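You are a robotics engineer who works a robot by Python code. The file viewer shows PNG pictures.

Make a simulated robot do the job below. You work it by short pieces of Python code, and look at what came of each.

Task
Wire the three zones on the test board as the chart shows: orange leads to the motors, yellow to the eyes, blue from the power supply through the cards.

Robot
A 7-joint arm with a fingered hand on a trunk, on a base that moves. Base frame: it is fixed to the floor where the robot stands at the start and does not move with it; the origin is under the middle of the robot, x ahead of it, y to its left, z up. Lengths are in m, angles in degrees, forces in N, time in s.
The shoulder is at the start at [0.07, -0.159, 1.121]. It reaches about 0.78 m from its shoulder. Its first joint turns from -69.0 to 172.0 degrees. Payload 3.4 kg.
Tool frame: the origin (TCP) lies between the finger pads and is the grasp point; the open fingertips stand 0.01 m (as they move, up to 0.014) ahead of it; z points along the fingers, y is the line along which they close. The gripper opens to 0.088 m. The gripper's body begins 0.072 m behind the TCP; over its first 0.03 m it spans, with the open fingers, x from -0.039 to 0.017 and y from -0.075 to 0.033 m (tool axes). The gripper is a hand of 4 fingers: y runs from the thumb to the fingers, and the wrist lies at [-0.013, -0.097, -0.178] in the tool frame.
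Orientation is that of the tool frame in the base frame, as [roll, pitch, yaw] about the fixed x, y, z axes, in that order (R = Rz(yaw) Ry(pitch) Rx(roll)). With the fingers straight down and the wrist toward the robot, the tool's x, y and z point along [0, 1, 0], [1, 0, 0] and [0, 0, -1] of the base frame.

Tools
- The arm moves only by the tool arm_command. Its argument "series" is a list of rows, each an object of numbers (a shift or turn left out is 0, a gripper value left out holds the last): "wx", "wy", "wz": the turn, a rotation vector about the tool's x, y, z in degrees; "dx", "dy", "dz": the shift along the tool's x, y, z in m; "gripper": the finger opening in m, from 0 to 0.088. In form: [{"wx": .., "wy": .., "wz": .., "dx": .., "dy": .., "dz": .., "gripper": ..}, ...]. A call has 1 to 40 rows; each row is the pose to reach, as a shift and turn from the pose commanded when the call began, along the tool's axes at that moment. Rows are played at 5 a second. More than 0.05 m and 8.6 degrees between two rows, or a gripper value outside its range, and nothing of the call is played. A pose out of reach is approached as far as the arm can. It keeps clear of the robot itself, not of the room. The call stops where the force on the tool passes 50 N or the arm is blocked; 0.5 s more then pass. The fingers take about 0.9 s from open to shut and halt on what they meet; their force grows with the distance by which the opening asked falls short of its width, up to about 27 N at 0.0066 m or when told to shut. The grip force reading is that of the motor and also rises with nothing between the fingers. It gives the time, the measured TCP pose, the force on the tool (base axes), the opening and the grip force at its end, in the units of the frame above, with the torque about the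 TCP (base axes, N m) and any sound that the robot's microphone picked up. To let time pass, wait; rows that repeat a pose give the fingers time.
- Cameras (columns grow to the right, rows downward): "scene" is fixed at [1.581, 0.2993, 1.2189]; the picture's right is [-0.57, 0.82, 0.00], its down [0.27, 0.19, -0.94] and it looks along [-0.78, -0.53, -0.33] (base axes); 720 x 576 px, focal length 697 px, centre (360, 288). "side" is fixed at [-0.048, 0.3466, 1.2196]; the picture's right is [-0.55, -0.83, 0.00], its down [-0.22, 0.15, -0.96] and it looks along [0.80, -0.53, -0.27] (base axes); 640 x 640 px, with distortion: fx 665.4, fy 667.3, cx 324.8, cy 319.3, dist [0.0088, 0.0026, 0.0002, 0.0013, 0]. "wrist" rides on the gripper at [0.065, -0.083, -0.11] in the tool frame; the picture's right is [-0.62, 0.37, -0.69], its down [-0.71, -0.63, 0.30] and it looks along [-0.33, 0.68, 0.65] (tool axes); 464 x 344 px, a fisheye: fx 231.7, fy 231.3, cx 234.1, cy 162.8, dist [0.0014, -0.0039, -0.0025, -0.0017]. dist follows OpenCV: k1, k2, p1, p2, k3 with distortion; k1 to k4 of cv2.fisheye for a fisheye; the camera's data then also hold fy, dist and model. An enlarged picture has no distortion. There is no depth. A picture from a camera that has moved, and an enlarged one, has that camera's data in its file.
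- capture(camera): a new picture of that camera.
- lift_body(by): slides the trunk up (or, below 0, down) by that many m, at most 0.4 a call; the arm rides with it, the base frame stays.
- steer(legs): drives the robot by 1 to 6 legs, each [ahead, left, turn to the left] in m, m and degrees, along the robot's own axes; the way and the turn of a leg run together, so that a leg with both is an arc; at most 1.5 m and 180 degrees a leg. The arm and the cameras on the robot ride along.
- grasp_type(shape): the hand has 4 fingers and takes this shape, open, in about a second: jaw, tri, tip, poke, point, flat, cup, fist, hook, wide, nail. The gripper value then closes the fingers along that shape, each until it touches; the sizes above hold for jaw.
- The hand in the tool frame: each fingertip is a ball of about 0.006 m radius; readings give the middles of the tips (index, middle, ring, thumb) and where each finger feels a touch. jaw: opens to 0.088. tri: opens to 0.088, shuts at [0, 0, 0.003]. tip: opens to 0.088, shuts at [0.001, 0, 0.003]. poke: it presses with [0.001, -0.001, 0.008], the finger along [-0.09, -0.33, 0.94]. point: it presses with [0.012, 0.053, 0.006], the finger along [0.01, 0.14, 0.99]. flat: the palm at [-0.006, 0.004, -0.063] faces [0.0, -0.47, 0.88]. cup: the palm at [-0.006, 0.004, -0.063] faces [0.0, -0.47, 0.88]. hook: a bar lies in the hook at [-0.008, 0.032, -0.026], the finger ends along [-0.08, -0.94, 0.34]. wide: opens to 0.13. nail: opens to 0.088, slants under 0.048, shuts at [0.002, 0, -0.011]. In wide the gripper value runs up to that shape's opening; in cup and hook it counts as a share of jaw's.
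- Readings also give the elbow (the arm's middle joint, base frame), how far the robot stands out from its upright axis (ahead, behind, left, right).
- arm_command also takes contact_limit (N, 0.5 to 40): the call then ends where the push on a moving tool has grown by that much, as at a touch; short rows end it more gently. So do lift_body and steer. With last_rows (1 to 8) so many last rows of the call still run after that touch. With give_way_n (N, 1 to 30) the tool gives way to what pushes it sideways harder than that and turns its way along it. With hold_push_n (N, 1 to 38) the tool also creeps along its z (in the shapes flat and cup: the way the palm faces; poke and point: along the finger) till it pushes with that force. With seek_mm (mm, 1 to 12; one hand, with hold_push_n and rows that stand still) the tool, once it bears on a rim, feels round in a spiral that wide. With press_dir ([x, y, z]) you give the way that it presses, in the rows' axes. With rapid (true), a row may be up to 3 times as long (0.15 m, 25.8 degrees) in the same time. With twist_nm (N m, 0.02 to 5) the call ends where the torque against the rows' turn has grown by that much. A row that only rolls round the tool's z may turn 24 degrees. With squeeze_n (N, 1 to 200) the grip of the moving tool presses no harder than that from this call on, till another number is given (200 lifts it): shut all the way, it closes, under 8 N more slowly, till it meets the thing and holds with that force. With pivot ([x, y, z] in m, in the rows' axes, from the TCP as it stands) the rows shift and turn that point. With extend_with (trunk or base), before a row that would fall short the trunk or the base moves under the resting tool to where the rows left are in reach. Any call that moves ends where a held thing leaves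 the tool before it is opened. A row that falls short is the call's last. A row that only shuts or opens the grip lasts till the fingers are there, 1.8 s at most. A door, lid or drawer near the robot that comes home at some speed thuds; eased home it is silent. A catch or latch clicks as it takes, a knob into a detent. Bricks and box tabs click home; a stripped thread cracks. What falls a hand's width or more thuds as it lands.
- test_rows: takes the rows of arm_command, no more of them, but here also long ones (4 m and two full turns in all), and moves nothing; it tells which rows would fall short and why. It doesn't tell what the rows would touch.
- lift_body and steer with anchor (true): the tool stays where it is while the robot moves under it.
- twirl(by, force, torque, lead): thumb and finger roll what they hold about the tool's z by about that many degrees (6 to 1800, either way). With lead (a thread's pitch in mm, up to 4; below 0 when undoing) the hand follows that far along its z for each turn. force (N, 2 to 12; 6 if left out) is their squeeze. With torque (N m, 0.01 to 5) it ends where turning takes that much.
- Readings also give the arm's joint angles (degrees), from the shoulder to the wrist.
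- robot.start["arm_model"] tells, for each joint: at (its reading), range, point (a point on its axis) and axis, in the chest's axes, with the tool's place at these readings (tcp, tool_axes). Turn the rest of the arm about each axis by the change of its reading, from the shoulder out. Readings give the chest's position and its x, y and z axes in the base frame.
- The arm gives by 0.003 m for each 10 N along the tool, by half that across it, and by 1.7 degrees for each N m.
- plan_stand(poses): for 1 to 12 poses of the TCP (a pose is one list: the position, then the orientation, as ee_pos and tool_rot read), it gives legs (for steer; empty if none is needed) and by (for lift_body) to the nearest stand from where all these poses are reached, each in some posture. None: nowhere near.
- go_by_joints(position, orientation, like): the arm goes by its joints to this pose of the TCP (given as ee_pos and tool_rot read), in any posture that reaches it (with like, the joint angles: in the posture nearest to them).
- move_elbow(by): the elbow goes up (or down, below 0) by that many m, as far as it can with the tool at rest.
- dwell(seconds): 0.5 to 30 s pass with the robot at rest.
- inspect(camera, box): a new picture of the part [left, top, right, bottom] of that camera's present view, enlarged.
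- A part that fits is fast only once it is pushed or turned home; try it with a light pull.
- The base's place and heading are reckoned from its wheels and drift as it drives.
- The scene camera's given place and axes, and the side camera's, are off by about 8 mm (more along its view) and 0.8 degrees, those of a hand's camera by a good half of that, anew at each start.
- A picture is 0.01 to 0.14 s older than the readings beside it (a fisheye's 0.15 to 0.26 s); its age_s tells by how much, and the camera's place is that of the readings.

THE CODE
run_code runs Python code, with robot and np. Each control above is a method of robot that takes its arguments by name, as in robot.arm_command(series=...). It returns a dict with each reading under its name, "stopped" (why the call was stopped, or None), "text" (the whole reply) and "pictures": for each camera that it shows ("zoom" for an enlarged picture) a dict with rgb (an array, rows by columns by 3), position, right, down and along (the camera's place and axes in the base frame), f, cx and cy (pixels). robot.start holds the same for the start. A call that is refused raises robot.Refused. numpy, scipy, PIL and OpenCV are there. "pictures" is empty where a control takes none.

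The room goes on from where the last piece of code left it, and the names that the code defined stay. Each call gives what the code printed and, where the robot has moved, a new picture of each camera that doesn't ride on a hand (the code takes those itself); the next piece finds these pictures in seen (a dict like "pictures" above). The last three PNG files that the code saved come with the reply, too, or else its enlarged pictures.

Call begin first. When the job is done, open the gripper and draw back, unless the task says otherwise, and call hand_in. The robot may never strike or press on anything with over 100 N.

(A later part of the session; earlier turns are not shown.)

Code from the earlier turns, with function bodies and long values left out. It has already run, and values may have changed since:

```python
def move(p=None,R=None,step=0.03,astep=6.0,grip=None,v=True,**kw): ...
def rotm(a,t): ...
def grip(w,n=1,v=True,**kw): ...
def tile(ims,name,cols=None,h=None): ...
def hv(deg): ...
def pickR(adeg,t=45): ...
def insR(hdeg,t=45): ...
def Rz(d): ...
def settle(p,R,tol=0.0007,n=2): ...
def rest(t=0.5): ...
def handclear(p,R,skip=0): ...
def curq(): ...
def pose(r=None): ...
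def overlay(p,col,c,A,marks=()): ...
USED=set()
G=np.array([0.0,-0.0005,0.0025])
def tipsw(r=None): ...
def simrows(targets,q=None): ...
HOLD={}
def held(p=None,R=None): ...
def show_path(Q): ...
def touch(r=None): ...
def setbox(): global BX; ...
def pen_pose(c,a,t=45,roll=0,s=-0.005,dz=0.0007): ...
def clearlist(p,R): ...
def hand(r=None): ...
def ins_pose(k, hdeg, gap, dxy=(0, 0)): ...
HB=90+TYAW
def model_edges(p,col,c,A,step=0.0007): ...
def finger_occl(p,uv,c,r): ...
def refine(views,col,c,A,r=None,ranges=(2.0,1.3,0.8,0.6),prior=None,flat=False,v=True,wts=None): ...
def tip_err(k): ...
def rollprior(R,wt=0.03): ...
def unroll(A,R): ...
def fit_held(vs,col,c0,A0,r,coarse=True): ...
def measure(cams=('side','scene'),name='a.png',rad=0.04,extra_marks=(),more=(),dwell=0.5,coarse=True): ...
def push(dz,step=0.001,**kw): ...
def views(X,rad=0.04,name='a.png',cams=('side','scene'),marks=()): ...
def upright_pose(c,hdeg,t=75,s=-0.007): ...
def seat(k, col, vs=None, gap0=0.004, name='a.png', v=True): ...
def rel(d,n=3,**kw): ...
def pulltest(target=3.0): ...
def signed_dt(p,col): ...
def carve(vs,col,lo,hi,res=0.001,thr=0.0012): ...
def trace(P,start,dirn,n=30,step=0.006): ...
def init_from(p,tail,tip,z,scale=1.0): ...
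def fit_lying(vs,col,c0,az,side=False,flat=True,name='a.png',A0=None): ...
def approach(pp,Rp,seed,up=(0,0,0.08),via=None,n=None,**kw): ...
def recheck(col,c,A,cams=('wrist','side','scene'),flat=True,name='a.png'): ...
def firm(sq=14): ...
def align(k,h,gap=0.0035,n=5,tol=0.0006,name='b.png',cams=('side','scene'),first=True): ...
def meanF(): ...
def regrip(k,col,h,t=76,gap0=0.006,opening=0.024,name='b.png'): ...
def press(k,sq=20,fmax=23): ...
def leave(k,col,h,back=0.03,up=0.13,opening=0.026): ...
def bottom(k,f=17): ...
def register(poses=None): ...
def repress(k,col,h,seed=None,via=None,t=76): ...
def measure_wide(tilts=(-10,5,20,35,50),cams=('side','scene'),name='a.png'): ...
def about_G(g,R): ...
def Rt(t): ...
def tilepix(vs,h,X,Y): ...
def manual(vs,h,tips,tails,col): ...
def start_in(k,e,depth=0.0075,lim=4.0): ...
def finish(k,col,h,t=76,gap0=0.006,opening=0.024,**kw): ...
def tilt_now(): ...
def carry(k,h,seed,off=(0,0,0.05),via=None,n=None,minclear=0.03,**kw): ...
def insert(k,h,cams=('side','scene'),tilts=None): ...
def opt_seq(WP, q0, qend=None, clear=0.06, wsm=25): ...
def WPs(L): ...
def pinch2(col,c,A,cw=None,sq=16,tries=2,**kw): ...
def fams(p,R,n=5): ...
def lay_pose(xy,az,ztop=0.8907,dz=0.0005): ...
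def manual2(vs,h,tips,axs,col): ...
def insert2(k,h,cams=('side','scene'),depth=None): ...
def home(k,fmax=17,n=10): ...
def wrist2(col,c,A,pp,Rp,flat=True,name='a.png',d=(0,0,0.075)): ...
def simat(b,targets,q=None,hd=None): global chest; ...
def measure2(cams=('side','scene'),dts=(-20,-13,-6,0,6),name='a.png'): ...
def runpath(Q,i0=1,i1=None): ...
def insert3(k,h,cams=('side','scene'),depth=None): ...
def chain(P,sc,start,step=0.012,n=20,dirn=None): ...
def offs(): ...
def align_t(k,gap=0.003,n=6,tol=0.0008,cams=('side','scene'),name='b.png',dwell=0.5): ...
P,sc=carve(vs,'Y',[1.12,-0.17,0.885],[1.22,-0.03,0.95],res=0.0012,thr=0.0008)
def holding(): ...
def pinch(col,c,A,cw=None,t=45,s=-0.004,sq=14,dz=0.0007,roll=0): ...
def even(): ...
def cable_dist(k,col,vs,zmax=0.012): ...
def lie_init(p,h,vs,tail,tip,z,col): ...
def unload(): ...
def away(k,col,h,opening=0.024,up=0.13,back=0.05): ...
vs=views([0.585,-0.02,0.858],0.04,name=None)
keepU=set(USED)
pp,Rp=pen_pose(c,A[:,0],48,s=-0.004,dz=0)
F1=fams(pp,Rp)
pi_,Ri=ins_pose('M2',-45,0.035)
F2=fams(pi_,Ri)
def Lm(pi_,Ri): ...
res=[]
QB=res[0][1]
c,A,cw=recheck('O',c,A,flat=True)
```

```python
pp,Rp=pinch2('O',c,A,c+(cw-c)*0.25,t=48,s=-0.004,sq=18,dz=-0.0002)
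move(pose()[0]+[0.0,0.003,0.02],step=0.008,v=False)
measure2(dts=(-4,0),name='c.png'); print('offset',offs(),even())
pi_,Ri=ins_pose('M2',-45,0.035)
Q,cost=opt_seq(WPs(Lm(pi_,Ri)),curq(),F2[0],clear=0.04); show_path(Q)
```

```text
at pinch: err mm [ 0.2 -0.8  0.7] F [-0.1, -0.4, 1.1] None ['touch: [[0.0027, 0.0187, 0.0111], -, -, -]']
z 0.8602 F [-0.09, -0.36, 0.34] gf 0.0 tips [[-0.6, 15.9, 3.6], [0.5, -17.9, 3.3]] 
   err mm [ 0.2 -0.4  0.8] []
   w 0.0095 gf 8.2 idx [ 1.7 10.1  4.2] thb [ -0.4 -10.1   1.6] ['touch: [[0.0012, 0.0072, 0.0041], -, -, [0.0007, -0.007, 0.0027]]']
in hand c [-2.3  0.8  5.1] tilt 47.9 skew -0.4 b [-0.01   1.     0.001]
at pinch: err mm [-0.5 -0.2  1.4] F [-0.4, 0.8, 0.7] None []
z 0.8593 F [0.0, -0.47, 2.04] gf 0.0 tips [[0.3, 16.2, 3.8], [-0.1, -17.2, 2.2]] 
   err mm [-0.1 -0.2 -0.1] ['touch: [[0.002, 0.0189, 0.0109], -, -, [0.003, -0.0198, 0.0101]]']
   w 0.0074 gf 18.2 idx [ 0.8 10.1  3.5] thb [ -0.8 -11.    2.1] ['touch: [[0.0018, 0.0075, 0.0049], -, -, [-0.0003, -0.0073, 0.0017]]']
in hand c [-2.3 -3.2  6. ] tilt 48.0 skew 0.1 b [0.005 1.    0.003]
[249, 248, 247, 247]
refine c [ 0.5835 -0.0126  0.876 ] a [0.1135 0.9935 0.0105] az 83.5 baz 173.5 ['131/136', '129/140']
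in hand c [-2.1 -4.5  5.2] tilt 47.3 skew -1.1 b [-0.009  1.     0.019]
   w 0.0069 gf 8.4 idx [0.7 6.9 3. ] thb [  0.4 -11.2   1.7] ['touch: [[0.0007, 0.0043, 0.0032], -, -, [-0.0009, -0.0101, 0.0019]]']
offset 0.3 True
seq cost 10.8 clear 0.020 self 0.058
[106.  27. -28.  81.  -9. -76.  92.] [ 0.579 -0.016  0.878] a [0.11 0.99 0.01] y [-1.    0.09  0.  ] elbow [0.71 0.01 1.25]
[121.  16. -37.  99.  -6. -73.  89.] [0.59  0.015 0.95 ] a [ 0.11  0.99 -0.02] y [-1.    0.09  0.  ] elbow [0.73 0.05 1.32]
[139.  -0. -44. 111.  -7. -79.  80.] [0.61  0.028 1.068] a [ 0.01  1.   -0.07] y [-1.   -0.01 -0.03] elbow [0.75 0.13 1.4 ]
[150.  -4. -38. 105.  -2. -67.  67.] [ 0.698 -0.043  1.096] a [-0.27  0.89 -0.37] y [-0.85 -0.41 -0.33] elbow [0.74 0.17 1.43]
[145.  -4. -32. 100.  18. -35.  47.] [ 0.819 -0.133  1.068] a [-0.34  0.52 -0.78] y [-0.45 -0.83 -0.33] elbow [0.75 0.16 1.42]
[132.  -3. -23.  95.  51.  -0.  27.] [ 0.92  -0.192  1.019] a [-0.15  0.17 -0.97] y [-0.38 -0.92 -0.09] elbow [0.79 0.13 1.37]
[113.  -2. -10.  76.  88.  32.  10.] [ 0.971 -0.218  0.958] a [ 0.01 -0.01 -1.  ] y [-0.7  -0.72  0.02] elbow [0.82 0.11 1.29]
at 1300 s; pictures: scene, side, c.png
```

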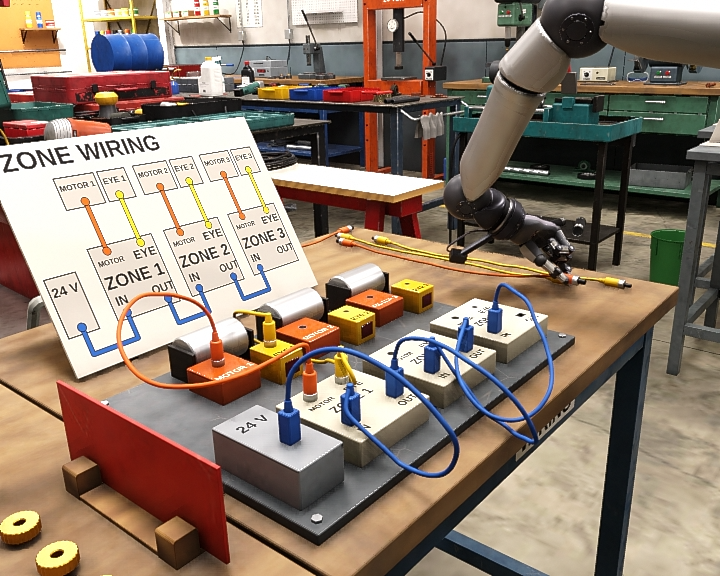

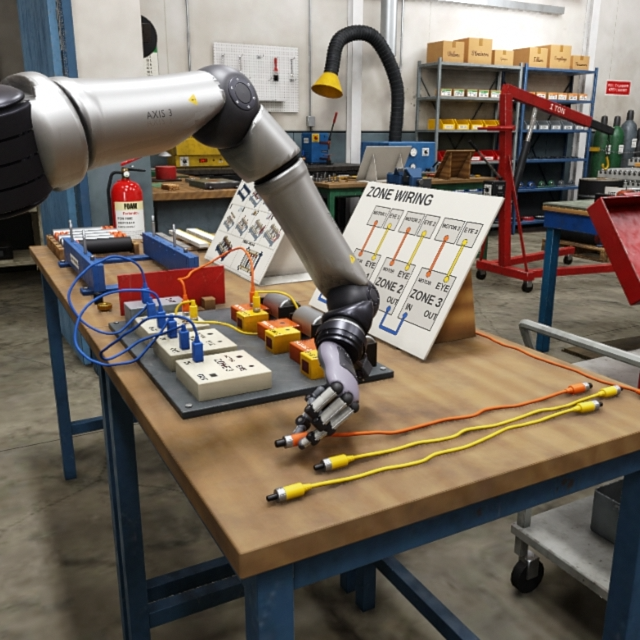

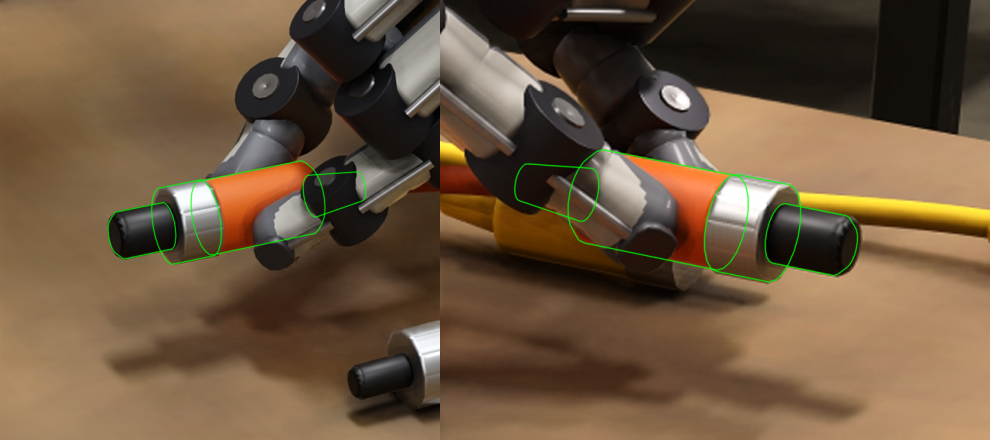

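```python
runpath(Q,1,5); hand(); measure2(dts=(-25,-15,-7,0),name='c.png'); print(offs())
```

```text
t=1307.7 pos [0.8204, -0.1288, 1.063] rot [-160.2, -8.5, -31.4] F [-0.3, 1.1, 0.3] T [-0.01, 0.0, 0.01] w 0.0039 gf 8.0 stop None
  q [145.3, -3.0, -31.1, 100.3, 16.0, -34.5, 48.1]
   w 0.0039 gf 8.0 idx [2.6 7.  3.5] thb [-1.8 -9.4  2.1] ['touch: [[0.0006, 0.0051, 0.0034], -, -, [-0.0015, -0.009, 0.0014]]']
[107, 259, 121, 259, 138, 263, 123, 260]
refine c [ 0.8243 -0.1295  1.0578] a [-0.3148  0.6979 -0.6433] az 114.3 baz -127.7 ['130/137', '156/171']
in hand c [ 1.1 -2.6  6.7] tilt 42.0 skew -12.6 b [-0.163  0.976  0.145]
   w 0.0054 gf 8.5 idx [1.4 7.6 3.8] thb [ 3.3 -9.7  1.9] ['touch: [[0.0017, 0.0053, 0.0045], -, -, [0.0034, -0.0087, 0.0013]]']
3.9
at 1308 s; pictures: scene, side, c.png
```

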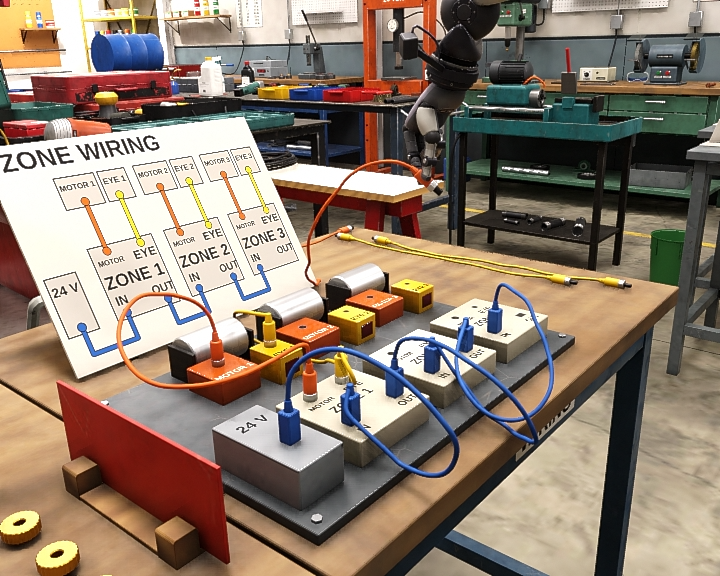

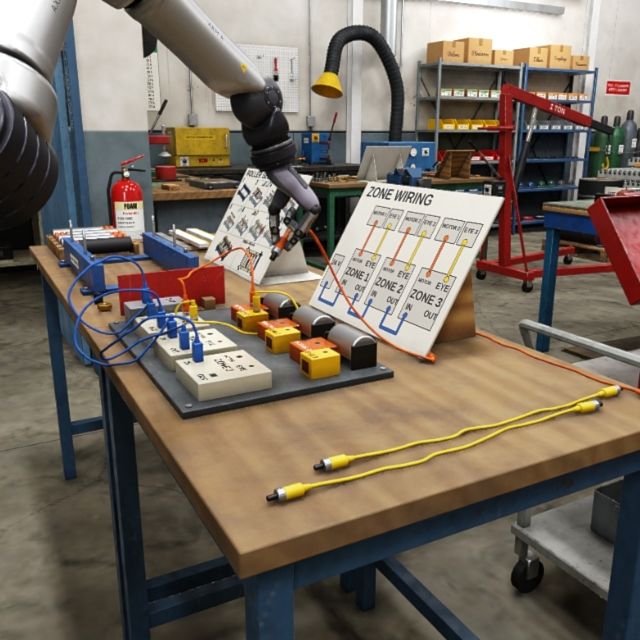

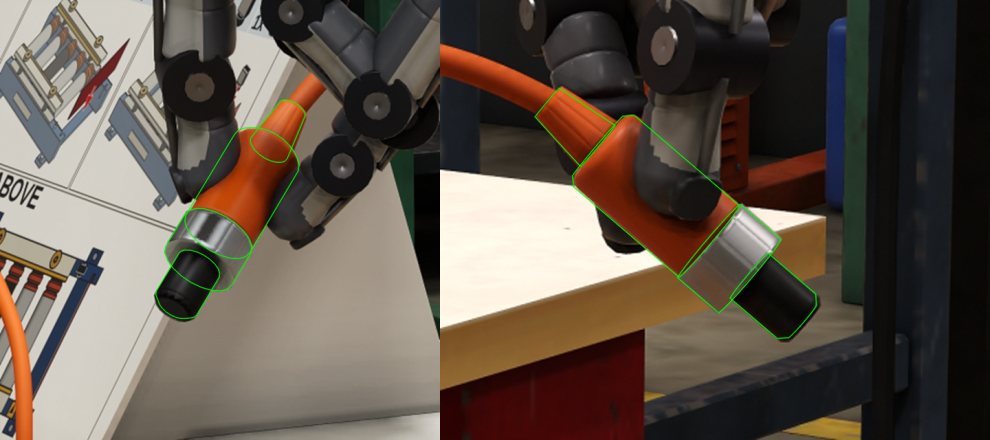

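```python
vs=views([0.76,-0.365,0.865],0.06,cams=('side','scene'),name='a.png')
```

```text
at 1309 s; pictures: a.png
```

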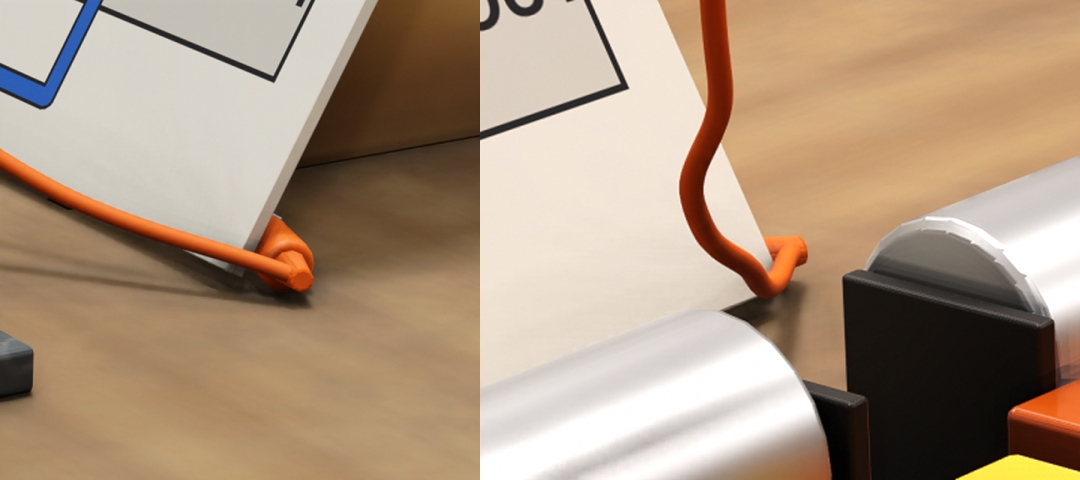

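```python
L=[((0.72,-0.14,1.02),0.015,pickR(115,25),15),((0.645,-0.11,0.94),0.01,pickR(112,40),10),((0.62,-0.07,0.885),0.004,pickR(112,43),3)]
Q2,cost=opt_seq(WPs(L),curq(),[110,35,-15,80,-10,-65,85],clear=0.02); show_path(Q2)
runpath(Q2); hand(); rest()
vs=views([0.74,-0.35,0.865],0.07,cams=('side','scene'),name='a.png')
```

```text
seq cost 2.9 clear 0.017 self 0.095
[145.  -3. -31. 100.  16. -34.  48.] [ 0.822 -0.132  1.063] a [-0.32  0.7  -0.64] y [-0.45 -0.83 -0.33] elbow [0.75 0.16 1.42]
[127.  -3. -41.  89.   2. -54.  62.] [ 0.719 -0.14   1.019] a [-0.38  0.86 -0.34] y [-0.75 -0.64 -0.16] elbow [0.79 0.12 1.35]
[109.   1. -43.  83.  -1. -62.  69.] [ 0.645 -0.109  0.94 ] a [-0.29  0.95 -0.09] y [-0.87 -0.49 -0.03] elbow [0.81 0.08 1.27]
[103.   4. -40.  84.   2. -62.  73.] [ 0.619 -0.07   0.887] a [-0.16  0.99 -0.02] y [-0.93 -0.37 -0.03] elbow [0.8  0.07 1.24]
t=1312.4 pos [0.62, -0.0678, 0.8864] rot [-177.5, 40.6, -66.2] F [0.0, 0.3, -0.8] T [-0.02, 0.01, 0.03] w 0.0061 gf 7.9 stop None
  q [102.2, 3.3, -41.0, 84.6, 3.6, -61.4, 71.8]
   w 0.0061 gf 7.9 idx [1.4 7.6 3.8] thb [ 1.5 -9.8  2.5] ['touch: [[0.0015, 0.0053, 0.0038], -, -, [0.0012, -0.0094, 0.0021]]']
at 1313 s; pictures: scene, side, a.png
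```

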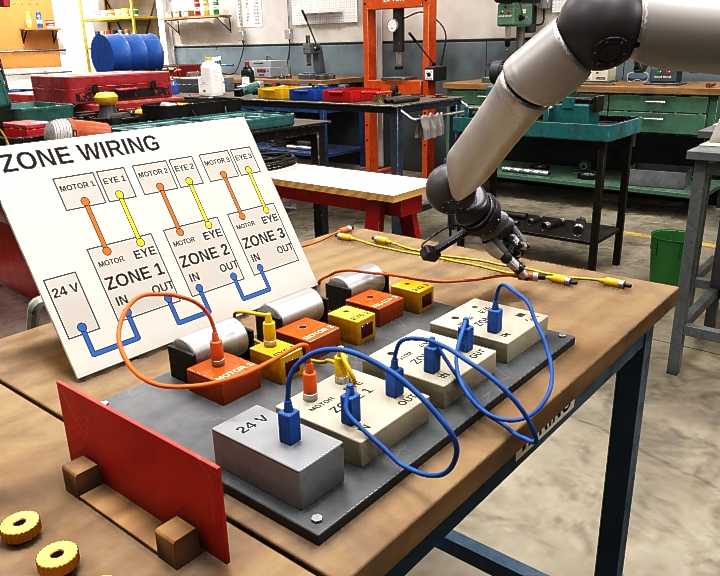

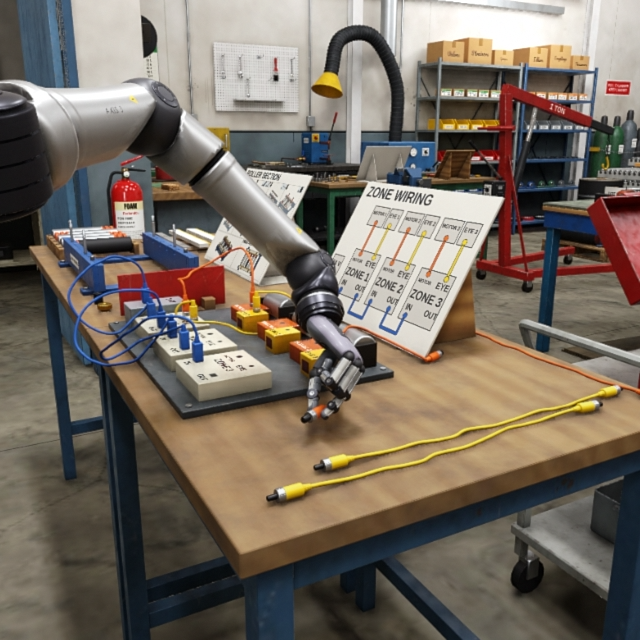

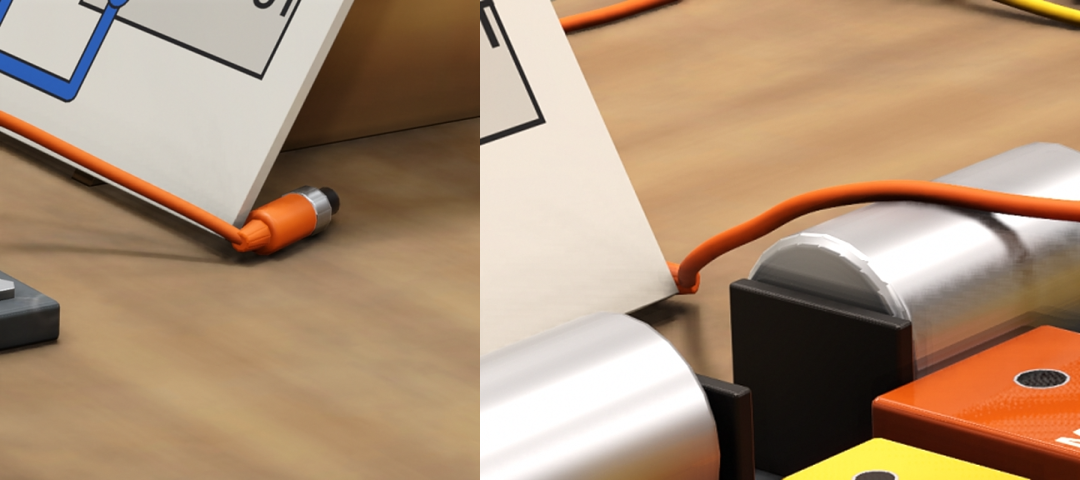

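```python
p,R=pose(); c0,A0=held(); print(c0,A0[:,0])
tg=[(np.array([0.61,0.0,0.89]),R),(np.array([0.605,0.045,0.885]),R)]
print(simrows(tg))
for t_ in tg: move(*t_,step=0.012,v=False)
hand(); measure2(dts=(-15,-7,0),name='c.png')
```

```text
[ 0.6218 -0.0661  0.8802] [-0.1624  0.9866 -0.0163]
(array([109.1228,  -8.1007, -35.5443, 113.891 ,   6.9587, -44.2939,  75.0747]), np.float64(14.89928378812928), np.float64(0.02045580522056381))
   w 0.0062 gf 8.0 idx [1.4 7.6 3.8] thb [ 1.5 -9.8  2.5] ['touch: [[0.0008, 0.0048, 0.0038], -, -, [0.001, -0.0089, 0.0017]]']
[136, 276, 277, 278, 278, 283]
refine c [0.608  0.0497 0.8834] a [-0.303   0.9529  0.0125] az 107.6 baz -162.4 ['134/143', '150/166']
in hand c [ 0.3 -3.1  5.4] tilt 40.1 skew -4.4 b [-0.056  0.997  0.052]
   w 0.0062 gf 7.5 idx [1.4 7.6 3.8] thb [ 1.5 -9.8  2.5] ['touch: [[0.0007, 0.0043, 0.0031], -, -, [0.0008, -0.0093, 0.0014]]']
at 1316 s; pictures: scene, side, c.png
```

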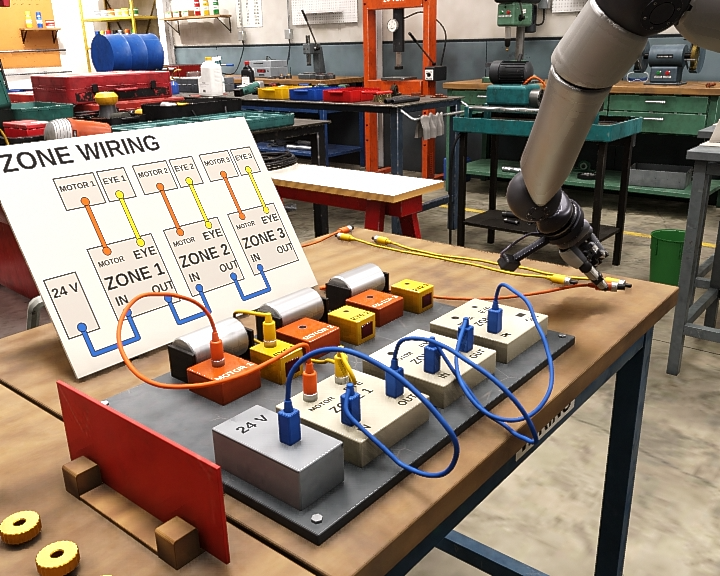

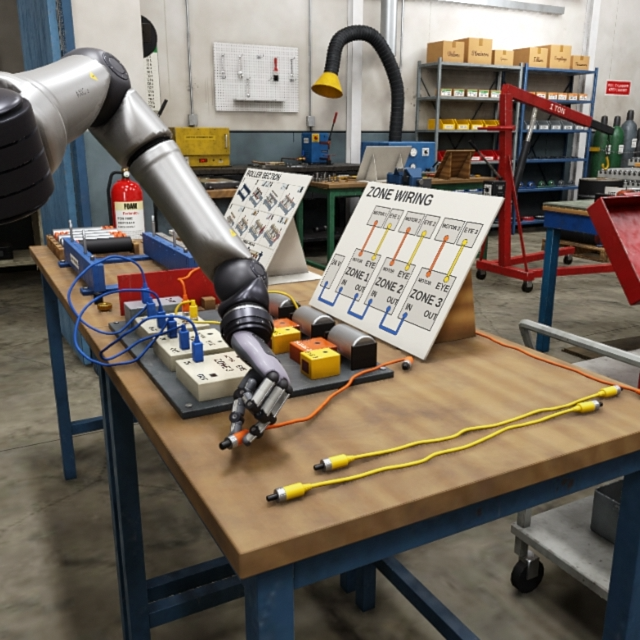

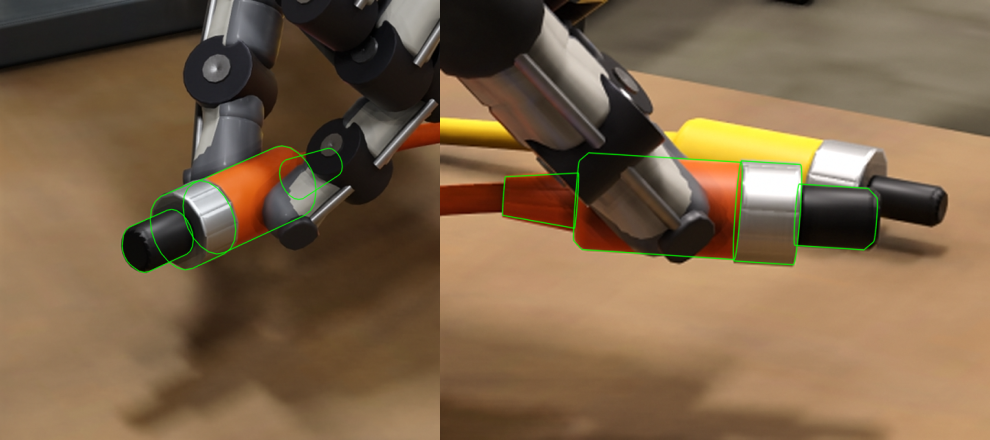

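```python
p,R=pose(); c0,A0=held()
r=move(p+[0,0,0.8585-c0[2]],R,step=0.003,contact_limit=2,v=False); hand()
grip(0.024,n=2,v=False); HOLD.clear(); move(pose()[0]+[0,-0.01,0.10],step=0.015,v=False)
tgR=insR(100,90); print(simrows([(np.array([0.70,-0.22,1.02]),tgR)])); F=fams(np.array([0.72,-0.26,0.87]),tgR); F=fams(np.array([0.72,-0.26,0.87]),insR(-70,90))
vs=views([0.745,-0.29,0.865],0.07,cams=('side','scene'),name='a.png')
```

```text
w 0.0062 gf 8.4 idx [1.4 7.6 3.8] thb [ 1.5 -9.8  2.5] ['touch: [[0.0008, 0.0049, 0.0038], -, -, [0.0014, -0.0097, 0.0025]]']
(array([139.9425,  68.2635,  11.3282,  58.3567, -20.0582, -69.6584, -89.2378]), -1, np.float64(0.10217363947164776))
    43 [96, 39, 25, 45, -74, -71, 122]
    43 [99, 28, -3, 45, -45, -62, 116]
    43 [95, 40, 28, 46, 103, 72, -57]
    34 [90, 11, -45, 45, 11, -56, 96]
    33 [86, 48, 59, 46, 79, 82, -57]
at 1322 s; pictures: scene, side, a.png
```

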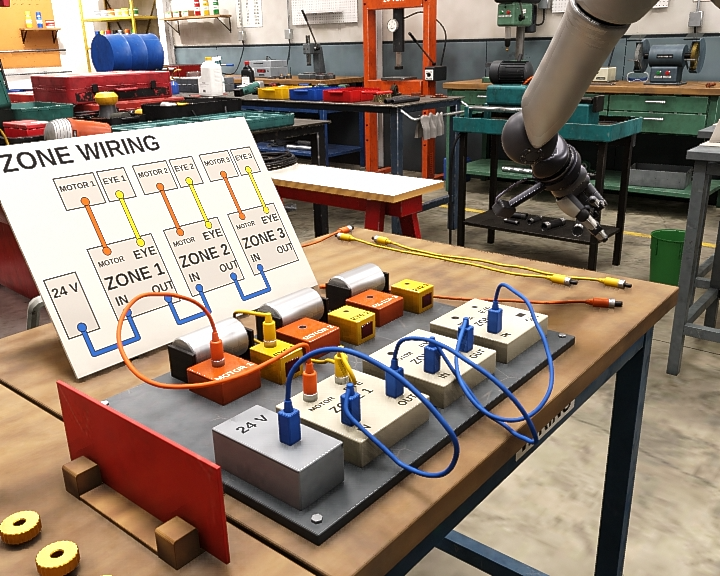

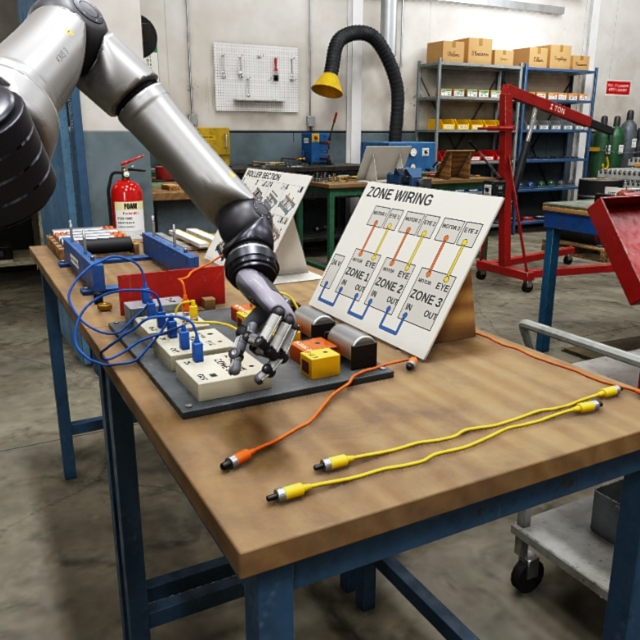

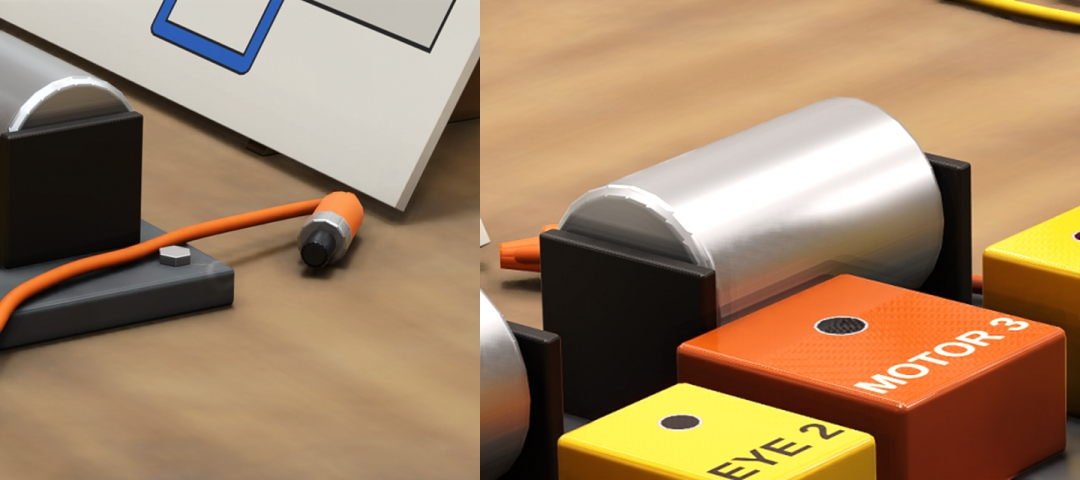

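```python
Rc=insR(-68,90); pc=np.array([0.73,-0.215,0.865])
grip(0.013,n=2,v=False)
approach(pc,Rc,[99,28,-3,45,-45,-62,116],up=(0,0,0.085),via=[(0.68,-0.10,1.0)],n=4); rest()
vs=views(pc,0.085,cams=('side','wrist'),name=None)
P,sc=carve(vs,'O',[0.68,-0.30,0.851],[0.78,-0.12,0.885],res=0.0012,thr=0.0012)
for y in np.arange(-0.13,-0.295,-0.01):
    k=np.abs(P[:,1]-y)<0.0015
    if k.sum(): print('%.3f'%y,k.sum(),P[k].mean(0).round(4),np.ptp(P[k],axis=0).round(3))
tile([overlay(p,None,None,None,P[::max(1,len(P)//40)]) for p in vs],'a.png',h=480)
```

```text
target [105.  15. -21.  66. -28. -48. 117.] margin 36
path cost 1.7 clear 0.037 self 0.127
[122. -12. -40. 119.   2. -52.  71.] [0.609 0.036 0.96 ] a [-0.22  0.61 -0.76] y [-0.93 -0.37 -0.03] elbow [0.83 0.15 1.32]
[128.  -3. -37. 108.  -6. -56.  81.] [ 0.641 -0.028  0.976] a [-0.14  0.51 -0.85] y [-0.94 -0.35 -0.06] elbow [0.79 0.12 1.35]
[130.   0. -34.  98. -14. -58.  92.] [ 0.675 -0.092  0.994] a [-0.13  0.34 -0.93] y [-0.93 -0.38 -0.  ] elbow [0.78 0.12 1.36]
[126.   7. -29.  86. -21. -56. 102.] [ 0.703 -0.153  0.976] a [-0.09  0.17 -0.98] y [-0.92 -0.38  0.01] elbow [0.77 0.09 1.34]
[119.  13. -24.  73. -29. -52. 113.] [ 0.73  -0.215  0.95 ] a [ 0.  0. -1.] y [-0.93 -0.37  0.  ] elbow [0.75 0.06 1.31]
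Traceback (most recent call last):
  File "code213", line 3, in <module>
    approach(pc,Rc,[99,28,-3,45,-45,-62,116],up=(0,0,0.085),via=[(0.68,-0.10,1.0)],n=4); rest()
    ~~~~~~~~^^^^^^^^^^^^^^^^^^^^^^^^^^^^^^^^^^^^^^^^^^^^^^^^^^^^^^^^^^^^^^^^^^^^^^^^^^^
  File "code64", line 4, in approach
    return travel(qu,via=via,n=n,**kw)
  File "code37", line 16, in travel
    if cl<minclear or so<0: show_path(Q); raise RuntimeError('path not clear')
                                          ^^^^^^^^^^^^^^^^^^^^^^^^^^^^^^^^^^^^
RuntimeError: path not clear
at 1323 s; pictures: scene, side
```

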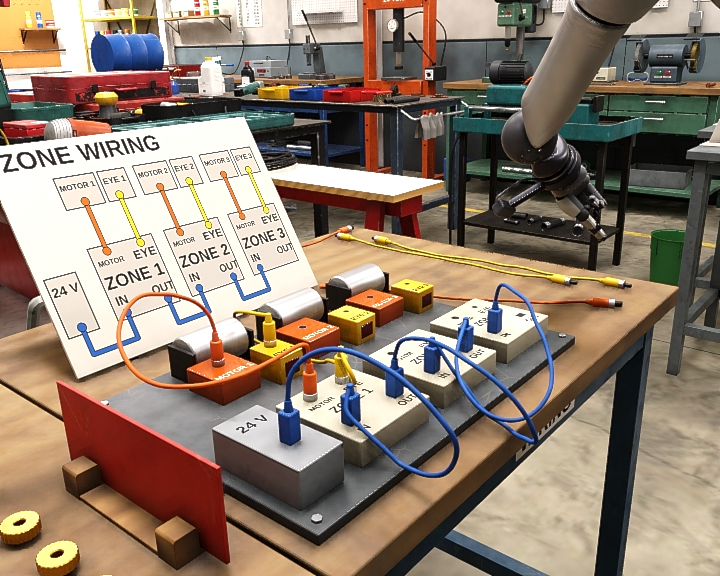

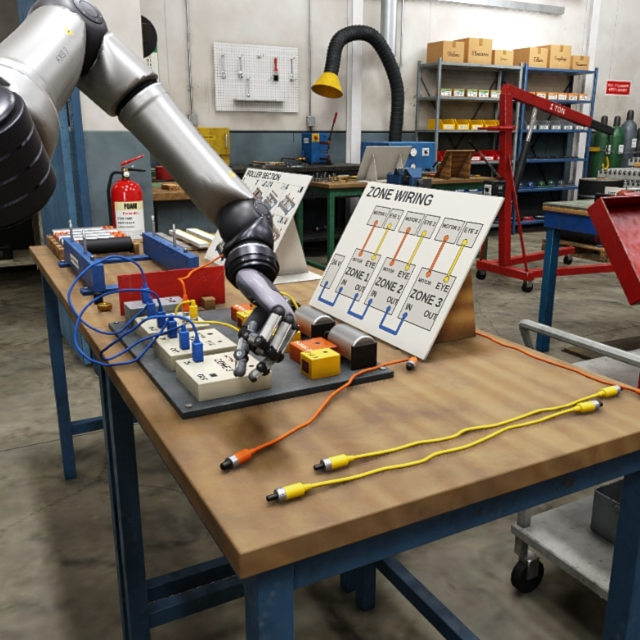

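```python
approach(pc,Rc,[99,28,-3,45,-45,-62,116],up=(-0.01,0,0.095),via=[(0.68,-0.10,1.0)],n=4,minclear=0.03); rest()
vs=views(pc,0.085,cams=('side','wrist'),name=None)
P,sc=carve(vs,'O',[0.68,-0.30,0.851],[0.78,-0.12,0.885],res=0.0012,thr=0.0012)
for y in np.arange(-0.13,-0.295,-0.01):
    k=np.abs(P[:,1]-y)<0.0015
    if k.sum(): print('%.3f'%y,k.sum(),P[k].mean(0).round(4),np.ptp(P[k],axis=0).round(3))
tile([overlay(p,None,None,None,P[::max(1,len(P)//40)]) for p in vs],'a.png',h=480)
```

```text
target [105.  15. -21.  66. -28. -48. 117.] margin 36
path cost 1.6 clear 0.051 self 0.126
t=1327.5 pos [0.7204, -0.2116, 0.9642] rot [-180.0, 0.2, -67.9] F [0.7, -0.6, -0.3] T [-0.01, 0.0, 0.01] w 0.0107 gf 0.0 stop None
  q [120.9, 12.2, -26.2, 75.7, -26.8, -51.4, 111.2]
-0.130 38 [ 0.6968 -0.1302  0.8581] [0.005 0.001 0.01 ]
-0.140 37 [ 0.7039 -0.1398  0.8591] [0.005 0.001 0.007]
-0.150 43 [ 0.7104 -0.15    0.8598] [0.005 0.002 0.006]
-0.160 24 [ 0.715  -0.1602  0.8606] [0.005 0.001 0.005]
-0.170 23 [ 0.7189 -0.1698  0.8612] [0.004 0.001 0.004]
-0.180 34 [ 0.723 -0.18   0.862] [0.005 0.002 0.005]
-0.190 32 [ 0.7277 -0.1902  0.8641] [0.005 0.001 0.007]
-0.200 36 [ 0.7348 -0.1997  0.8658] [0.005 0.001 0.008]
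-0.210 27 [ 0.7405 -0.21    0.8666] [0.004 0.002 0.005]
-0.220 12 [ 0.7444 -0.2202  0.867 ] [0.002 0.001 0.004]
-0.230 14 [ 0.7469 -0.2298  0.8674] [0.002 0.001 0.004]
-0.240 18 [ 0.7484 -0.24    0.8672] [0.002 0.002 0.001]
-0.250 13 [ 0.7495 -0.2502  0.867 ] [0.002 0.001 0.002]
-0.260 1 [ 0.7496 -0.2592  0.8666] [0. 0. 0.]
-0.280 14 [ 0.7566 -0.2802  0.8654] [0.002 0.001 0.002]
-0.290 17 [ 0.7591 -0.2898  0.8646] [0.004 0.001 0.004]
at 1328 s; pictures: scene, side, a.png
```

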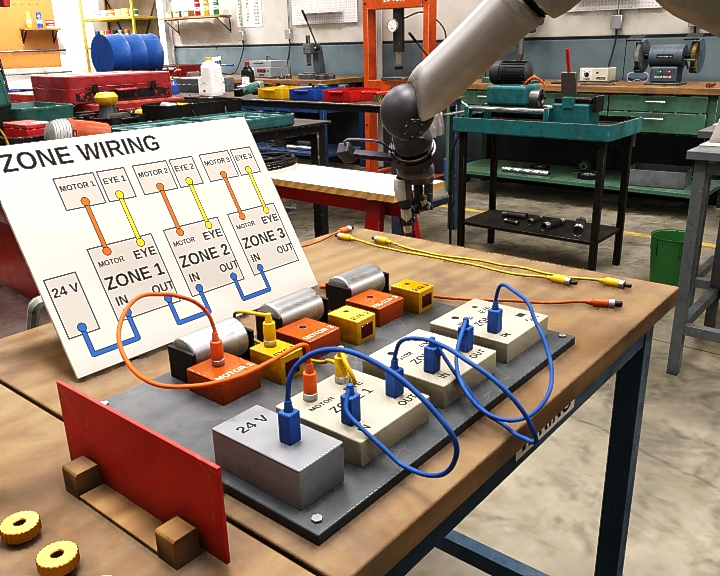

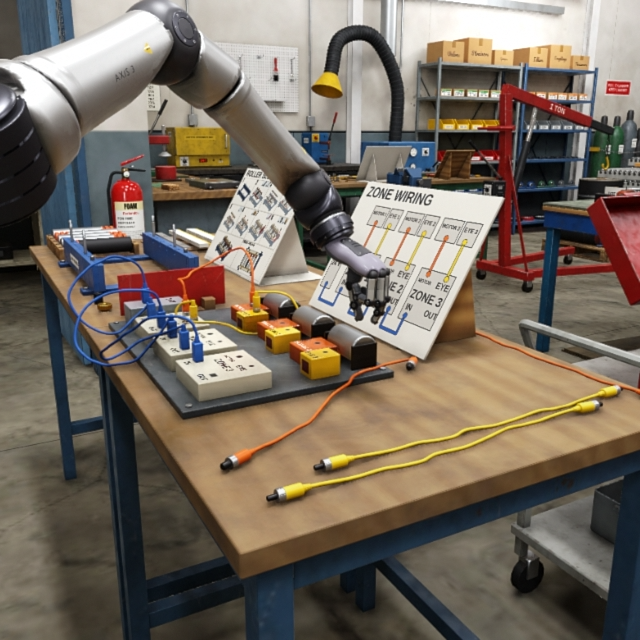

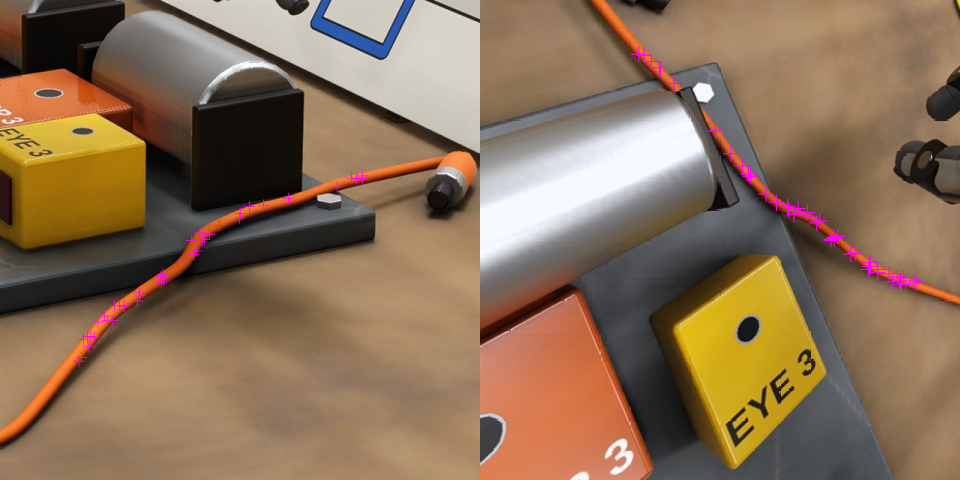

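```python
Xc=np.array([0.7189,-0.170,0.8605]); R0=insR(-68,90)
for tl in (0,10,20):
    Rc=rotm(hv(-68),np.radians(tl))@R0; print(tl,Rc[:,2].round(2),clearlist(Xc-Rc@G,Rc))
Rc=rotm(hv(-68),np.radians(12))@R0
if Rc[0,2]<0: Rc=rotm(hv(-68),np.radians(-12))@R0
pc=Xc-Rc@G; print(Rc[:,2],clearlist(pc,Rc),simrows([(pc,Rc)]))
move(pc+[0,0,0.03],Rc,step=0.015,v=False); move(pc+[0,0,0.008],Rc,step=0.006,v=False); settle(pc+[0,0,0.006],Rc); rest()
vs=views(Xc+[0,0,0.005],0.03,cams=('side','wrist'),name=None)
tile([overlay(p,None,None,None,list(tipsw()[[0,3]])+[Xc]) for p in vs],'a.png',h=440)
```

```text
0 [ 0. -0. -1.] [ 3.  3. 21. 42. 65.  9.  5. 15. 37. 41. 36. 41. 70. 46. 45. 97. 53. 71.]
10 [ 0.16  0.07 -0.98] [  1.   6.  17.  36.  70.  14.  12.  25.  32.  36.  35.  40.  65.  55.  55. 109.  64.  76.]
20 [ 0.32  0.13 -0.94] [ -2.   8.  11.  29.  62.  18.  19.  33.  26.  30.  32.  38.  57.  64.  64. 118.  72.  79.]
[ 0.1928  0.0779 -0.9781] [  0.   6.  16.  35.  68.  15.  13.  26.  31.  35.  34.  40.  63.  57.  57. 111.  65.  76.] (array([115.4895,  18.5464, -20.9492,  83.6746, -24.939 , -34.2411, 112.9578]), np.float64(36.431824138801055), np.float64(0.013391928911561164))
at 1332 s; pictures: scene, side, a.png
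```

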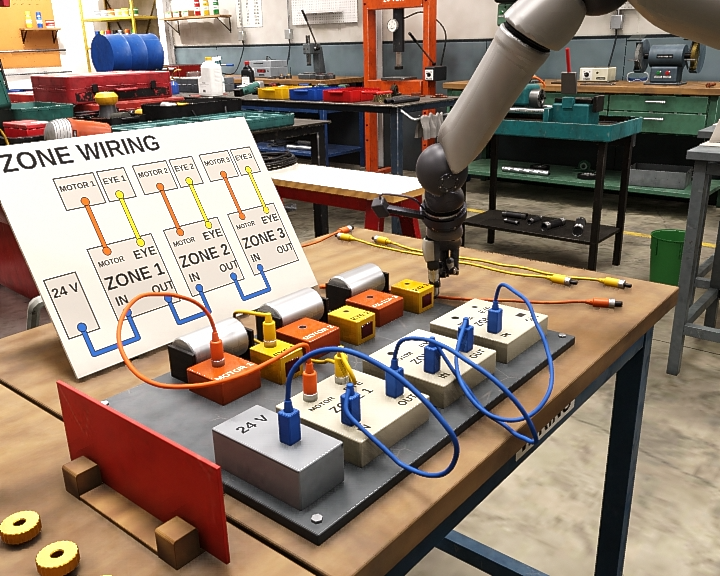

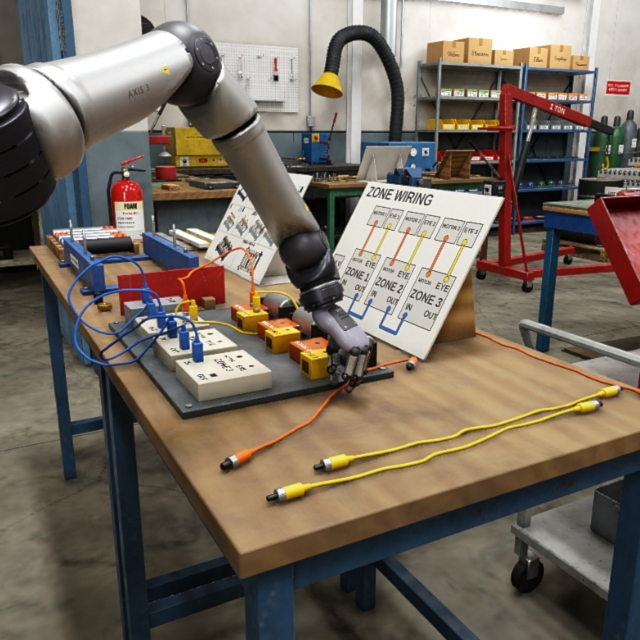

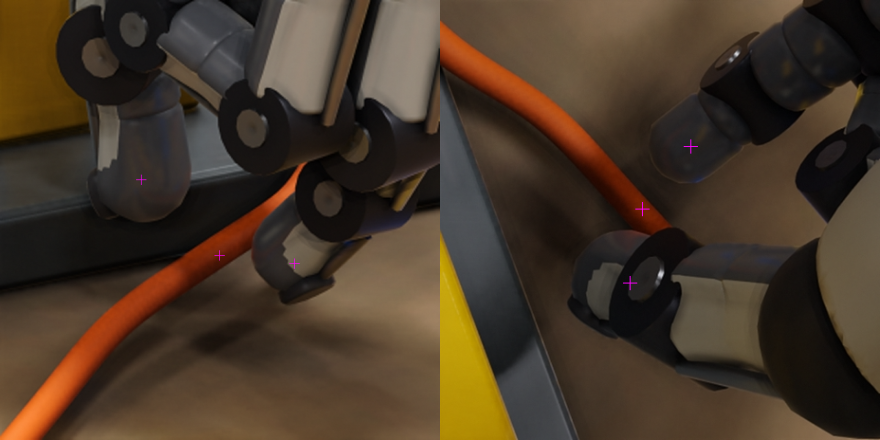

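```python
r=move(pc-[0,0,0.0005],Rc,step=0.003,contact_limit=2.5,v=False); print((pose()[0]-pc)*1000,r['stopped'],touch())
grip(0.0,n=3,squeeze_n=8,v=False); hand()
tg=[(pc+[-0.01,0,0.035],Rc),(np.array([0.65,-0.19,0.92]),Rz(10)@Rc),(np.array([0.585,-0.19,0.91]),Rz(15)@Rc)]
print(simrows(tg))
for t_ in tg: move(*t_,step=0.01,v=False)
hand()
```

```text
[ 1.388   0.8863 -0.3414] stopped in row 3: the force on the tool changed by as much as was asked; the commanded pose now lies on the row's line, as far along as the tool got ['touch: [[0.0027, 0.0136, 0.0098], -, -, -]']
   w 0.0002 gf 7.8 idx [4.6 7.  5.2] thb [ 2.3 -5.1  3.6] []
(array([132.2277,  32.2778, -35.9048,  93.5065, -36.3794, -21.4448,  90.088 ]), np.float64(37.772329480788244), np.float64(0.0249668069571886))
   w 0.0002 gf 8.0 idx [4.6 7.  5.2] thb [ 2.3 -5.1  3.6] []
at 1340 s; pictures: scene, side
```

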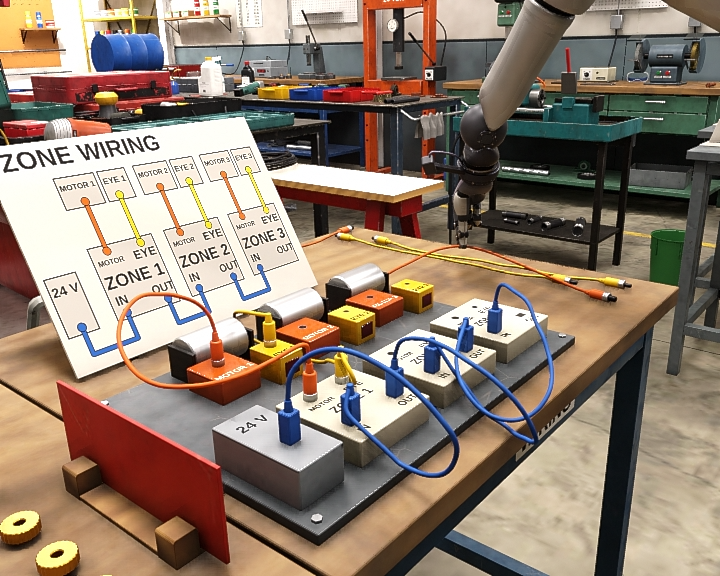

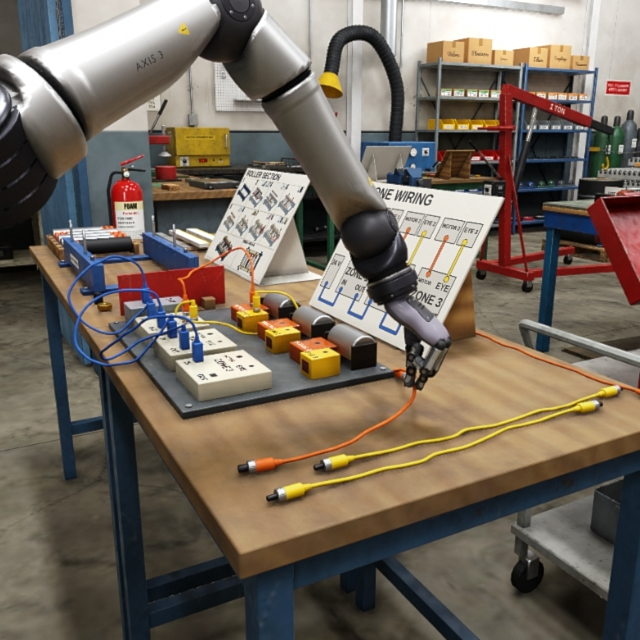

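```python
p,R=pose()
tg=[(np.array([0.525,-0.20,0.90]),Rz(5)@R),(np.array([0.515,-0.175,0.885]),Rz(5)@R),(np.array([0.53,-0.17,0.872]),Rz(5)@R)]
print(simrows(tg))
for t_ in tg: move(*t_,step=0.008,v=False)
grip(0.014,n=2,v=False); move(pose()[0]+[0,0,0.11],step=0.015,v=False); rest(1.0)
vs=views([0.66,-0.26,0.858],0.07,cams=('side','scene'),name='a.png')
```

```text
(array([128.1597,  37.0284, -40.884 ,  96.4849, -38.0844,  -8.3153,  84.9067]), np.float64(35.44245712103617), np.float64(0.024940965428447155))
at 1349 s; pictures: scene, side, a.png
```

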